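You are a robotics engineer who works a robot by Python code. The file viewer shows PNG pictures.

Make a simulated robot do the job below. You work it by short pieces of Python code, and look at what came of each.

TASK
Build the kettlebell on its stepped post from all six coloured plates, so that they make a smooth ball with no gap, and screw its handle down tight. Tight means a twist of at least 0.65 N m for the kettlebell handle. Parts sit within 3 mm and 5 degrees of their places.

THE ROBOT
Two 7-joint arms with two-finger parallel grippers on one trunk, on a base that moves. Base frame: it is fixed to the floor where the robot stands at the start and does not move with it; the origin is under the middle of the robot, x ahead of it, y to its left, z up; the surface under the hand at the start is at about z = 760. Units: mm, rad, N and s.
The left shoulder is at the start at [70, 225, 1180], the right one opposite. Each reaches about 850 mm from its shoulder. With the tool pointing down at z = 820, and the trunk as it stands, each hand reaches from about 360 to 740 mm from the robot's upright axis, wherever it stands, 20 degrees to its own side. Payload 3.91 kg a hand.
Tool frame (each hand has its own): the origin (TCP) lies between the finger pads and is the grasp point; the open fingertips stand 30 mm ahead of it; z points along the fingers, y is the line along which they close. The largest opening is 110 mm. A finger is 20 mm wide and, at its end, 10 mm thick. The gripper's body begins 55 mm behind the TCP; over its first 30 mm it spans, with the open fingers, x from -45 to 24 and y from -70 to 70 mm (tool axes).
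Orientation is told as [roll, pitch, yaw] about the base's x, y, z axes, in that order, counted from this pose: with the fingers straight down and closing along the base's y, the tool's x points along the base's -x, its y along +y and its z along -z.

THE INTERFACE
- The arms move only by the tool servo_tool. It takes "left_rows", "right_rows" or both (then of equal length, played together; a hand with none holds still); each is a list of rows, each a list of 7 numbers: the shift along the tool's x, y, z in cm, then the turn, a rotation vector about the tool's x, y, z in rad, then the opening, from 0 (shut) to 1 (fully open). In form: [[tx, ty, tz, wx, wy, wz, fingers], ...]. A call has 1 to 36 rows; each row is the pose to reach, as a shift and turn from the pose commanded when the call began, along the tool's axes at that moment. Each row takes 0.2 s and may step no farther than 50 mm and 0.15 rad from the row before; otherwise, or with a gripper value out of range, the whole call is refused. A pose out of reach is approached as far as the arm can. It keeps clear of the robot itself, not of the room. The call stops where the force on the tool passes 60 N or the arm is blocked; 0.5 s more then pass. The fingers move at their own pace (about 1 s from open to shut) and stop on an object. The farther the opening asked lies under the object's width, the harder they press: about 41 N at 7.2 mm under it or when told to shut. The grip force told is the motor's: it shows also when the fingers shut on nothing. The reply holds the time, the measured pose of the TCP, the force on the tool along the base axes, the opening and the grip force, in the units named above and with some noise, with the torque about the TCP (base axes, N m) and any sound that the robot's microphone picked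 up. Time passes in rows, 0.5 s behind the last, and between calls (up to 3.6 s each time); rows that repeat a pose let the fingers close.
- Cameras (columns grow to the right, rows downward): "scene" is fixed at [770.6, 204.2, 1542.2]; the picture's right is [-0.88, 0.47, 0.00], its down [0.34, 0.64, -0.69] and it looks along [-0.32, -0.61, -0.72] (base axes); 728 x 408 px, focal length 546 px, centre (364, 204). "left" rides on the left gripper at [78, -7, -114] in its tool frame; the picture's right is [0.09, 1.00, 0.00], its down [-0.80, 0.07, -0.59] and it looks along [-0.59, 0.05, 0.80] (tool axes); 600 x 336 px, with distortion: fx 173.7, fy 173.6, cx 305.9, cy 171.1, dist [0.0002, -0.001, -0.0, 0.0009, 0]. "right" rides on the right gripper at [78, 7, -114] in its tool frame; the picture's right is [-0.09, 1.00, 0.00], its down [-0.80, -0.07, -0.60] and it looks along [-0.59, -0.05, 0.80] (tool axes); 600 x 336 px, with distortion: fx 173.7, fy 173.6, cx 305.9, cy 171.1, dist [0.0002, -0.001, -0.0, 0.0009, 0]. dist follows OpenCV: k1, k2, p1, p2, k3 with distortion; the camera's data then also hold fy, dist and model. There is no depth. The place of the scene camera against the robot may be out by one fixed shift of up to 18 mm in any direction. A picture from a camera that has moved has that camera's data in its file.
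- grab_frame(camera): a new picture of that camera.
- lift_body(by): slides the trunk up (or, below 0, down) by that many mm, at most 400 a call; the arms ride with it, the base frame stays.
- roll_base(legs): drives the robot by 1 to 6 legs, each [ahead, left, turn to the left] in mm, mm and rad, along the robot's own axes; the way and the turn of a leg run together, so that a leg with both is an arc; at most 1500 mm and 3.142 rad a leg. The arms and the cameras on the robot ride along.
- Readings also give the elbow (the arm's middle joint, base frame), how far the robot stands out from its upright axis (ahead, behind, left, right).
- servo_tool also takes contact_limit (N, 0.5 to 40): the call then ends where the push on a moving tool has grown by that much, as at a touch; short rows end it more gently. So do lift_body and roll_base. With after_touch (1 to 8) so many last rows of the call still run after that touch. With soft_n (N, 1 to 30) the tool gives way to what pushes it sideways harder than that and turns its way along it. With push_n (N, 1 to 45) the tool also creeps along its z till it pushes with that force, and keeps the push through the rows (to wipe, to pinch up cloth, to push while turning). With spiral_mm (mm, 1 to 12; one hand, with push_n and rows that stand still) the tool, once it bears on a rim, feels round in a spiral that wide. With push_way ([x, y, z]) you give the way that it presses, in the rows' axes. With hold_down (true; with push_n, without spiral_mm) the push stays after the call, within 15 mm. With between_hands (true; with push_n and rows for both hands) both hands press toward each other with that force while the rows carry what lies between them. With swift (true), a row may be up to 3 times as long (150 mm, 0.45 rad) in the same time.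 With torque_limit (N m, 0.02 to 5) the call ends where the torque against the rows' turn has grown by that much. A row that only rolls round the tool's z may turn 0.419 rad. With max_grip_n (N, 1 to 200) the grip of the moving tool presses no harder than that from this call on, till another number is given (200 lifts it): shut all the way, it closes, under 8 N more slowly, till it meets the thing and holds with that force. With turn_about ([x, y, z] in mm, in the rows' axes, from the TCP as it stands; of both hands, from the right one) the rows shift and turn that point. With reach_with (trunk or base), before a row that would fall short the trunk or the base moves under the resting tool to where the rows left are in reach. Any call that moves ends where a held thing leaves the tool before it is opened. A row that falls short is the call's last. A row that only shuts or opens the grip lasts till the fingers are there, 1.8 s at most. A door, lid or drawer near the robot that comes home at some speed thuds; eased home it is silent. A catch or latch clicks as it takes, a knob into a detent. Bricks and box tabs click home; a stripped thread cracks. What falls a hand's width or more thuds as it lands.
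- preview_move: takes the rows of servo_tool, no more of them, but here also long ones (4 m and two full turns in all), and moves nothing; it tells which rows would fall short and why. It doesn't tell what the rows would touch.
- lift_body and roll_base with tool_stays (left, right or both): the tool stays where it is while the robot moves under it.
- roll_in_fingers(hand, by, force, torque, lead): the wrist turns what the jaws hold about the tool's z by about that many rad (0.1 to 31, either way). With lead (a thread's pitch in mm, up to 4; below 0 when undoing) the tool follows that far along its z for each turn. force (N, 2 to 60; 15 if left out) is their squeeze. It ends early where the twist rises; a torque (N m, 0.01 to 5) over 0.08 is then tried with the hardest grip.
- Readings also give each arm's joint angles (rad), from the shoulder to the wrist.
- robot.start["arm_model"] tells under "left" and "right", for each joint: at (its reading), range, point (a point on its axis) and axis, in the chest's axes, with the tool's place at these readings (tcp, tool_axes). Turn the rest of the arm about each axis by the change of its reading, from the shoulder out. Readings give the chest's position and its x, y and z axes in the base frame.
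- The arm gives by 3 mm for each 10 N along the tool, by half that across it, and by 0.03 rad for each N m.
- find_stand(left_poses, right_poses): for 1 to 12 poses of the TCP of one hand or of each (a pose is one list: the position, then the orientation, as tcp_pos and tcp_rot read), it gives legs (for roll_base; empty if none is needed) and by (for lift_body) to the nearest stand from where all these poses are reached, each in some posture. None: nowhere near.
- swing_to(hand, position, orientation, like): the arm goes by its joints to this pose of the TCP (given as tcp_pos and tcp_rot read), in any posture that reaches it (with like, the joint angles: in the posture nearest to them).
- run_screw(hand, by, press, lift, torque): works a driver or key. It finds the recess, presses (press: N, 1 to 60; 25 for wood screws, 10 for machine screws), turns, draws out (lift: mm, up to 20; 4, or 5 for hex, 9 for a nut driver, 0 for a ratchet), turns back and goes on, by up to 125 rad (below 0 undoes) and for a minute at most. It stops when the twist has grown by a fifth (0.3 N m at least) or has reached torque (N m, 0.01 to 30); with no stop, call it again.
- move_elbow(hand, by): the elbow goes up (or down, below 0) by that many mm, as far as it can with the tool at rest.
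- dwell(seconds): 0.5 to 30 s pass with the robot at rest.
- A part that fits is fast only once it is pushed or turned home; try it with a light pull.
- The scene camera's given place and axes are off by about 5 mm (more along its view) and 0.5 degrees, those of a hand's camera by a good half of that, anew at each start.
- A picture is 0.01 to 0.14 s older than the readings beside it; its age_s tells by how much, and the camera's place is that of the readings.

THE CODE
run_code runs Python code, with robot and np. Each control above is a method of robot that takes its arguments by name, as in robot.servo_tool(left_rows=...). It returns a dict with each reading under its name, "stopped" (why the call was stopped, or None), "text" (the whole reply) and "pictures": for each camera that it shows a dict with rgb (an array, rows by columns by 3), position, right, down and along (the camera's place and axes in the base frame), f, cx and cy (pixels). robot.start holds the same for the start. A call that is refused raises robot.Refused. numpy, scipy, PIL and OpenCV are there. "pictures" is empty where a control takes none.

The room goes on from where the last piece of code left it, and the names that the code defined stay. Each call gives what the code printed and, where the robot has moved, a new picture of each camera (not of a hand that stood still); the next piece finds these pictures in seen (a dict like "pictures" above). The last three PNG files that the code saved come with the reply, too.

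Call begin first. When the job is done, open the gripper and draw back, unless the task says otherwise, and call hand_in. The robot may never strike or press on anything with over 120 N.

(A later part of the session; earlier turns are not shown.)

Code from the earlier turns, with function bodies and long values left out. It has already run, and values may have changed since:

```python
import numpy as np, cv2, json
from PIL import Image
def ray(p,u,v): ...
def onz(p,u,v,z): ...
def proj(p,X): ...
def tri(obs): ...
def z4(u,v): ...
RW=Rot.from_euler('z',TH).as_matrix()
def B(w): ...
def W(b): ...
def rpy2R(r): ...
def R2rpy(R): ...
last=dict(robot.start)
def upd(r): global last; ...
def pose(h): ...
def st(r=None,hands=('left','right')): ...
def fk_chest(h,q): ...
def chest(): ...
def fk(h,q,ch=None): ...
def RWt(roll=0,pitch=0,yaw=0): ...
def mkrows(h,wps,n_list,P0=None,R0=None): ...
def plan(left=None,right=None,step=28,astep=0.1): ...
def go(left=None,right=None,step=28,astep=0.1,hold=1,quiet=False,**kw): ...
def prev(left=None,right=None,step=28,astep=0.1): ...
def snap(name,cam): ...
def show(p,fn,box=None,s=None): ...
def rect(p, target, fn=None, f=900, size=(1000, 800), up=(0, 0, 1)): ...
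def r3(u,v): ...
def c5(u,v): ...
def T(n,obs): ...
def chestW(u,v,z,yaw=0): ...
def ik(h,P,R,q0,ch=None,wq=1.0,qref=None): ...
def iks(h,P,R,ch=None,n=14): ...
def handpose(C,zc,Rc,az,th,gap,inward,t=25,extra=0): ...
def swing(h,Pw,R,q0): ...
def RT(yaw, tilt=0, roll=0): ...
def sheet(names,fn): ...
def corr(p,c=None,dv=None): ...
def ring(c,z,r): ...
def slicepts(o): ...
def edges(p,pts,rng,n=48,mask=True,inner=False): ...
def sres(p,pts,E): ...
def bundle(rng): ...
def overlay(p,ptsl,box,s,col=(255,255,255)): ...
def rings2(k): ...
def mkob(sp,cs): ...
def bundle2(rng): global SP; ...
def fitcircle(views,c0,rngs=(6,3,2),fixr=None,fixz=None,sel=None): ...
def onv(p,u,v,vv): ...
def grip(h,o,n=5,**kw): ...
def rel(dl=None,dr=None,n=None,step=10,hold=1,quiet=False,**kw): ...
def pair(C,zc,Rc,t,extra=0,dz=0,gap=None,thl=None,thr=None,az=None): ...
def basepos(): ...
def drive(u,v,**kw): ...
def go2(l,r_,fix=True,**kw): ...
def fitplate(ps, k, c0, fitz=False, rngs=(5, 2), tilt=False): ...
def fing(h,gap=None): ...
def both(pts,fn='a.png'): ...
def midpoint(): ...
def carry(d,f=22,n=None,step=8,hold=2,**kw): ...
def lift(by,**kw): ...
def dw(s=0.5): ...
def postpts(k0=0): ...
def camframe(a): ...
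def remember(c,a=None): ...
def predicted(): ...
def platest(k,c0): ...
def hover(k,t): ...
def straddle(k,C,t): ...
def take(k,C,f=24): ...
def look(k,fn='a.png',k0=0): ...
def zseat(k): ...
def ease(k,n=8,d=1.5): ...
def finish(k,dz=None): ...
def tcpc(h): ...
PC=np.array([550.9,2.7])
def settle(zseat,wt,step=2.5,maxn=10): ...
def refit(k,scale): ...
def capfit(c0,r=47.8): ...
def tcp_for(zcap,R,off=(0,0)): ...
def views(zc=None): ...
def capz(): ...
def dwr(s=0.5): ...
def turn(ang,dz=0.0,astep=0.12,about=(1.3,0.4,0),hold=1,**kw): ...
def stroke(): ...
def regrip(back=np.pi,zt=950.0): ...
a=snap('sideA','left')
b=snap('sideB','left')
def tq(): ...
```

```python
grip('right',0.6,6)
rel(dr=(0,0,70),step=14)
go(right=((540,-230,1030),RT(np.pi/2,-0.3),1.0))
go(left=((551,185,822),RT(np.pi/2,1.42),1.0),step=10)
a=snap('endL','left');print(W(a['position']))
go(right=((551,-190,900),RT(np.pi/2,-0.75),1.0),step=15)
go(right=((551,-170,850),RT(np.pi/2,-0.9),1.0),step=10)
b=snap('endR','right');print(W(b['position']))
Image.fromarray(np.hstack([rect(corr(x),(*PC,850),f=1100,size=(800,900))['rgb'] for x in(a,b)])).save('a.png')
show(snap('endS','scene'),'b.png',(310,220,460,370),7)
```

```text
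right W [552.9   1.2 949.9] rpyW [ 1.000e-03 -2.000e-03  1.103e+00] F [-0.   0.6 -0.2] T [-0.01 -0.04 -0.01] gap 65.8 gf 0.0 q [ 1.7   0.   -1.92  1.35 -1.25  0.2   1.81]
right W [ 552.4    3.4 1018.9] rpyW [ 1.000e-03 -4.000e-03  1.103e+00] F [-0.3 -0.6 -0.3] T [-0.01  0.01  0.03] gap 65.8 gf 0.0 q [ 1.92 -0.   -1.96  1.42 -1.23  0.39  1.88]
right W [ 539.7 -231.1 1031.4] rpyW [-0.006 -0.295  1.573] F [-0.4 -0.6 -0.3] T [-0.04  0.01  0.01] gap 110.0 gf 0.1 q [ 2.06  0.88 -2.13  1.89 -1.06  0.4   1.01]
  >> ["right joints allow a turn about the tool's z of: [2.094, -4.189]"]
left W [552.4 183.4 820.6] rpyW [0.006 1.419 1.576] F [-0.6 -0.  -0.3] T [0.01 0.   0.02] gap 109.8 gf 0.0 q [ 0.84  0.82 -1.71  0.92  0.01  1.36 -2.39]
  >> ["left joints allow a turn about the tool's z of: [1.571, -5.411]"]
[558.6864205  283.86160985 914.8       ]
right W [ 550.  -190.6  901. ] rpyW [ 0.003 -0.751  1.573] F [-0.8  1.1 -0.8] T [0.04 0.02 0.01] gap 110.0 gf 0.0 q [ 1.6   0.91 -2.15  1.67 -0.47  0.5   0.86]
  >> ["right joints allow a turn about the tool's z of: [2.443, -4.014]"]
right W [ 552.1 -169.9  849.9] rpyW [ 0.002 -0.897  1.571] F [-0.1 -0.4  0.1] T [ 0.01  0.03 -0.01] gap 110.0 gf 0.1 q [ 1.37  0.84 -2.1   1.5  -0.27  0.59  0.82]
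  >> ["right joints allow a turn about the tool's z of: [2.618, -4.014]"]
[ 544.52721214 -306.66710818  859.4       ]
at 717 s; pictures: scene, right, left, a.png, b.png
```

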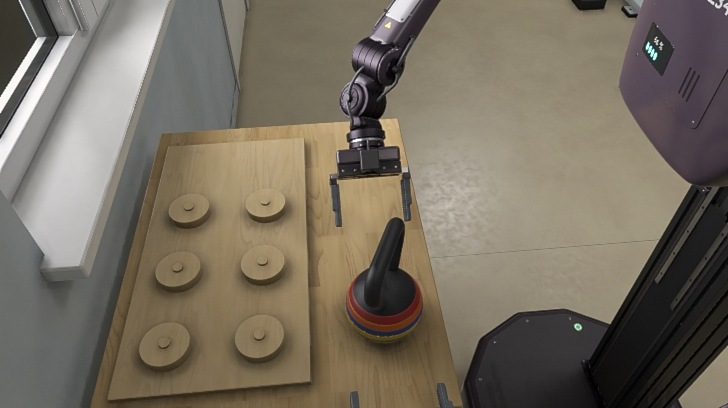

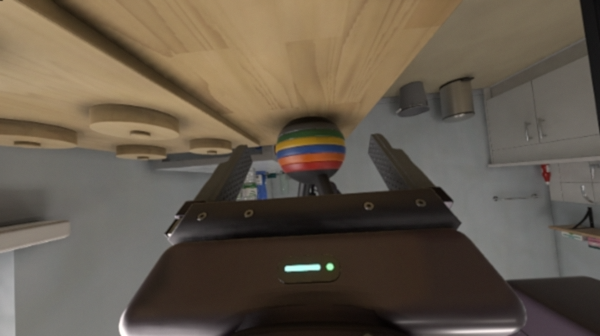

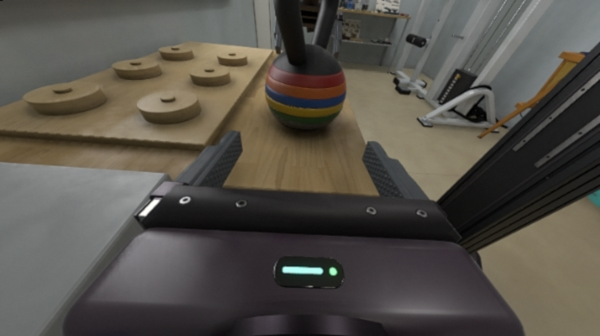

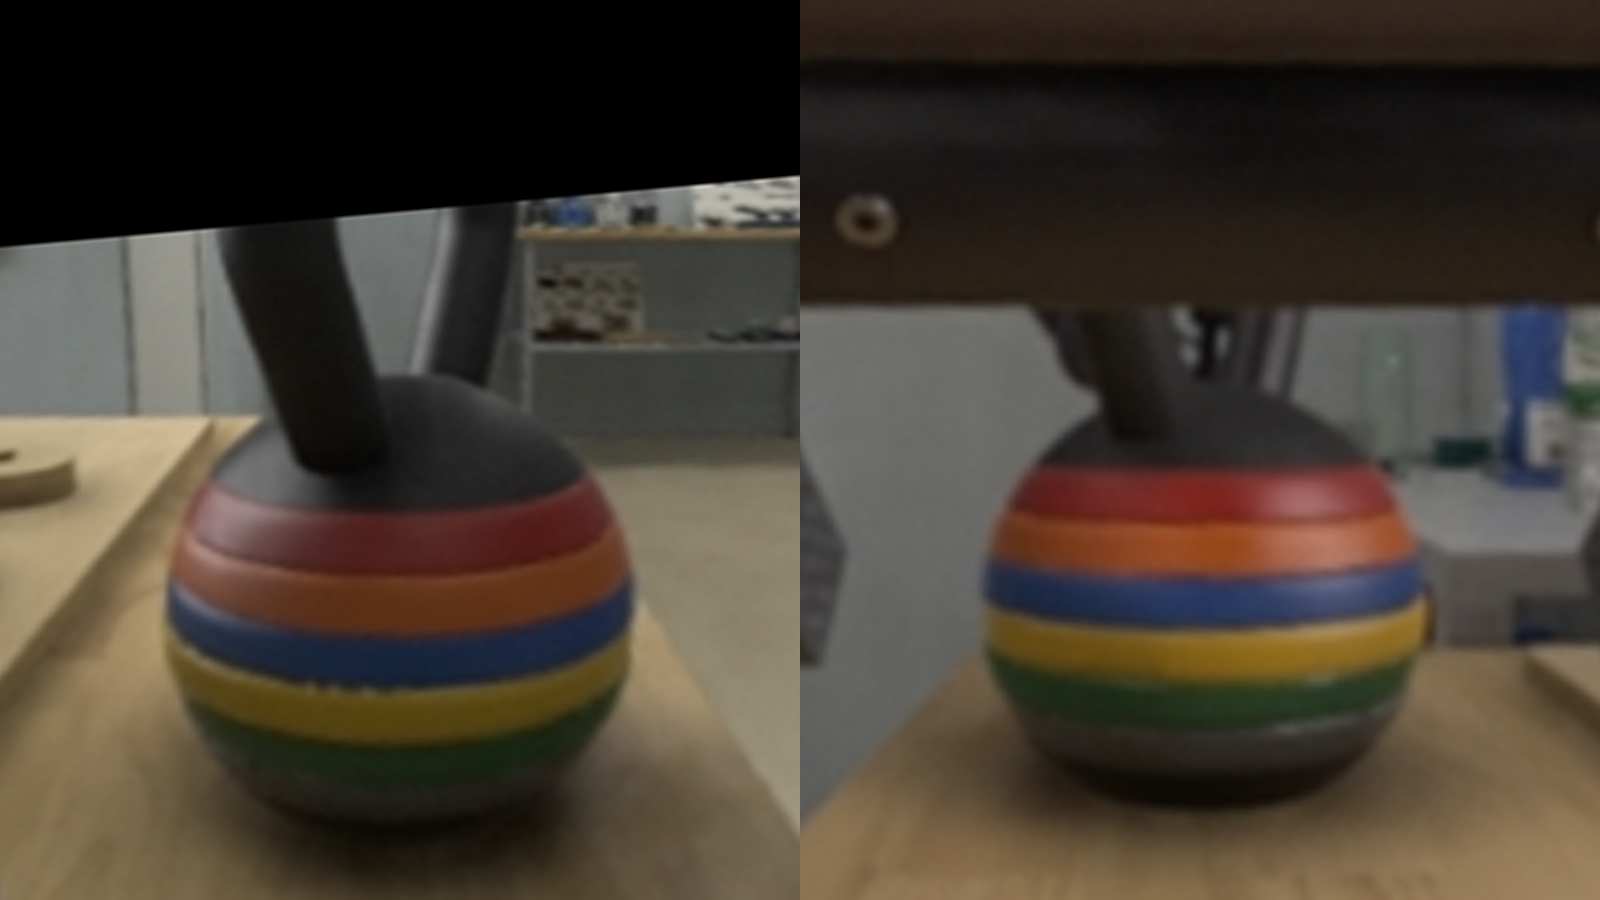

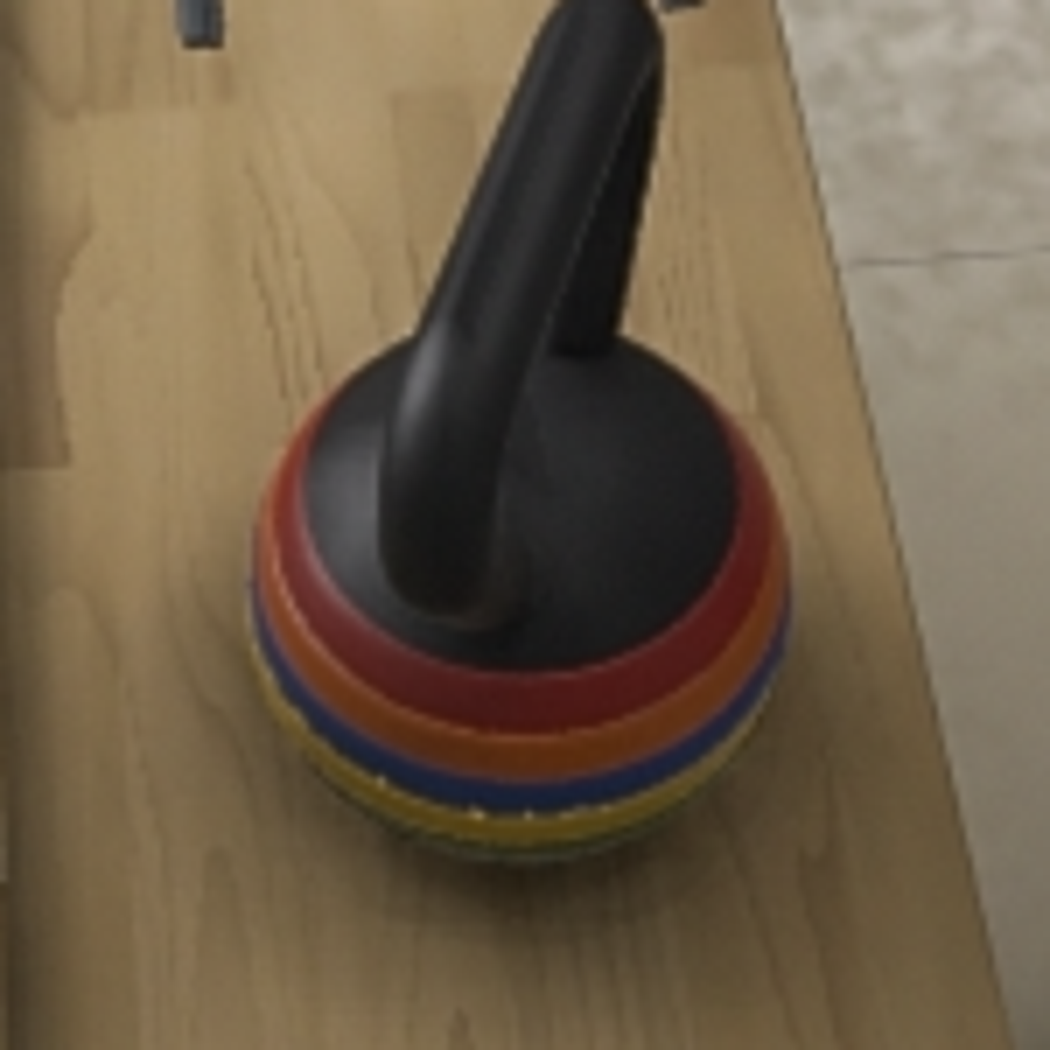

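```python
go(left=((540,240,900),RT(np.pi/2,1.2),1.0),right=((540,-240,930),RT(np.pi/2,-0.7),1.0),step=15)
go(left=((530,250,1020),RT(np.pi/2,0.6),1.0),right=((530,-280,1030),RT(np.pi/2,-0.4),1.0),step=20)
b=basepos();drive(b[0]-130,b[1])
```

```text
left W [538.7 239.6 899.7] rpyW [0.005 1.2   1.578] F [ 0.8 -0.   0. ] T [-0.02 -0.02 -0.02] gap 109.8 gf 0.1 q [ 1.3   1.15 -2.03  1.33 -0.26  1.17 -2.49]
right W [ 539.1 -240.2  928.5] rpyW [ 0.002 -0.704  1.565] F [ 0.3  0.2 -0.4] T [-0.04 -0.02  0.02] gap 110.0 gf 0.0 q [ 1.72  1.05 -2.17  1.74 -0.61  0.53  0.78]
  >> ["left joints allow a turn about the tool's z of: [1.047, -6.283]", "right joints allow a turn about the tool's z of: [2.269, -3.84]"]
left W [ 530.8  248.2 1020.3] rpyW [-0.006  0.603  1.571] F [-0.4  0.9  0.6] T [ 0.02  0.01 -0.01] gap 109.8 gf 0.0 q [ 1.99  1.29 -2.12  1.76 -1.09  0.61 -2.57]
right W [ 530.7 -279.7 1030.4] rpyW [-0.005 -0.399  1.57 ] F [ 0.9  1.5 -0.1] T [ 0.01 -0.03  0.05] gap 110.0 gf 0.1 q [ 2.04  1.09 -2.11  1.89 -1.09  0.44  0.83]
  >> ["left joints allow a turn about the tool's z of: [0.524, -5.585]", "right joints allow a turn about the tool's z of: [2.269, -3.84]"]
left W [ 402.   248.7 1021.8] rpyW [-0.006  0.603  1.57 ] F [ 0.3 -0.4  0.3] T [ 0.    0.02 -0.02] gap 109.8 gf 0.0 q [ 1.99  1.29 -2.12  1.76 -1.09  0.61 -2.57]
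right W [ 398.5 -279.  1031.5] rpyW [-0.003 -0.398  1.568] F [-0.8  0.3  0.6] T [-0.02  0.02 -0.01] gap 110.0 gf 0.1 q [ 2.04  1.09 -2.11  1.88 -1.09  0.44  0.83]
base [-6.4214e+01 -4.0689e+01 -1.5000e-02] chest z 1265.8
at 723 s; pictures: scene, right, left
```

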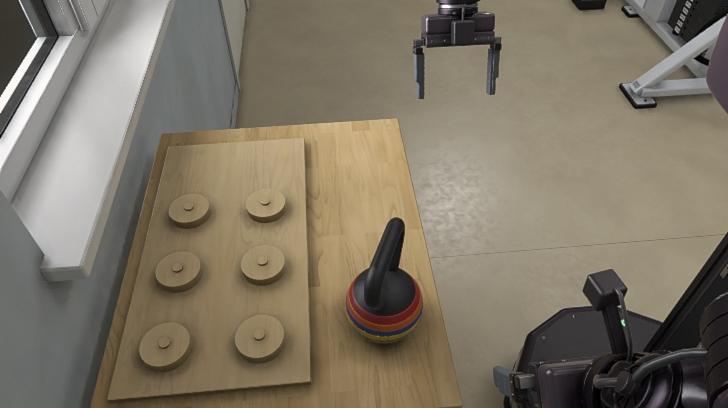

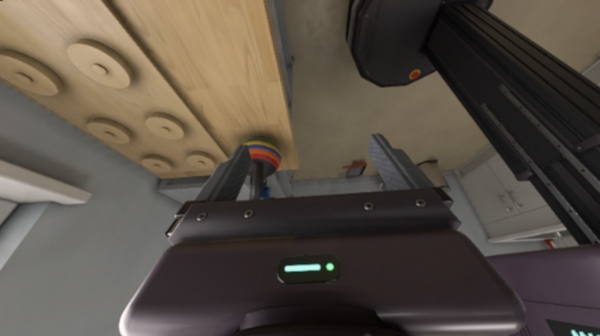

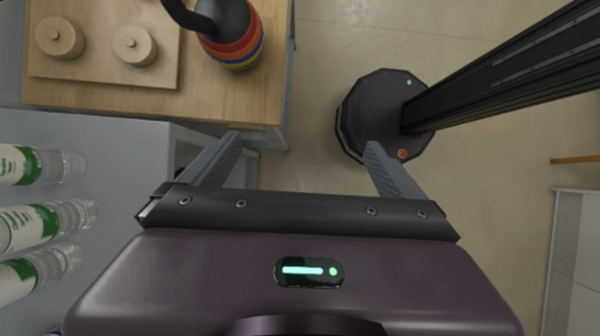

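Request:
hand_in()

```text
Handed in.
```

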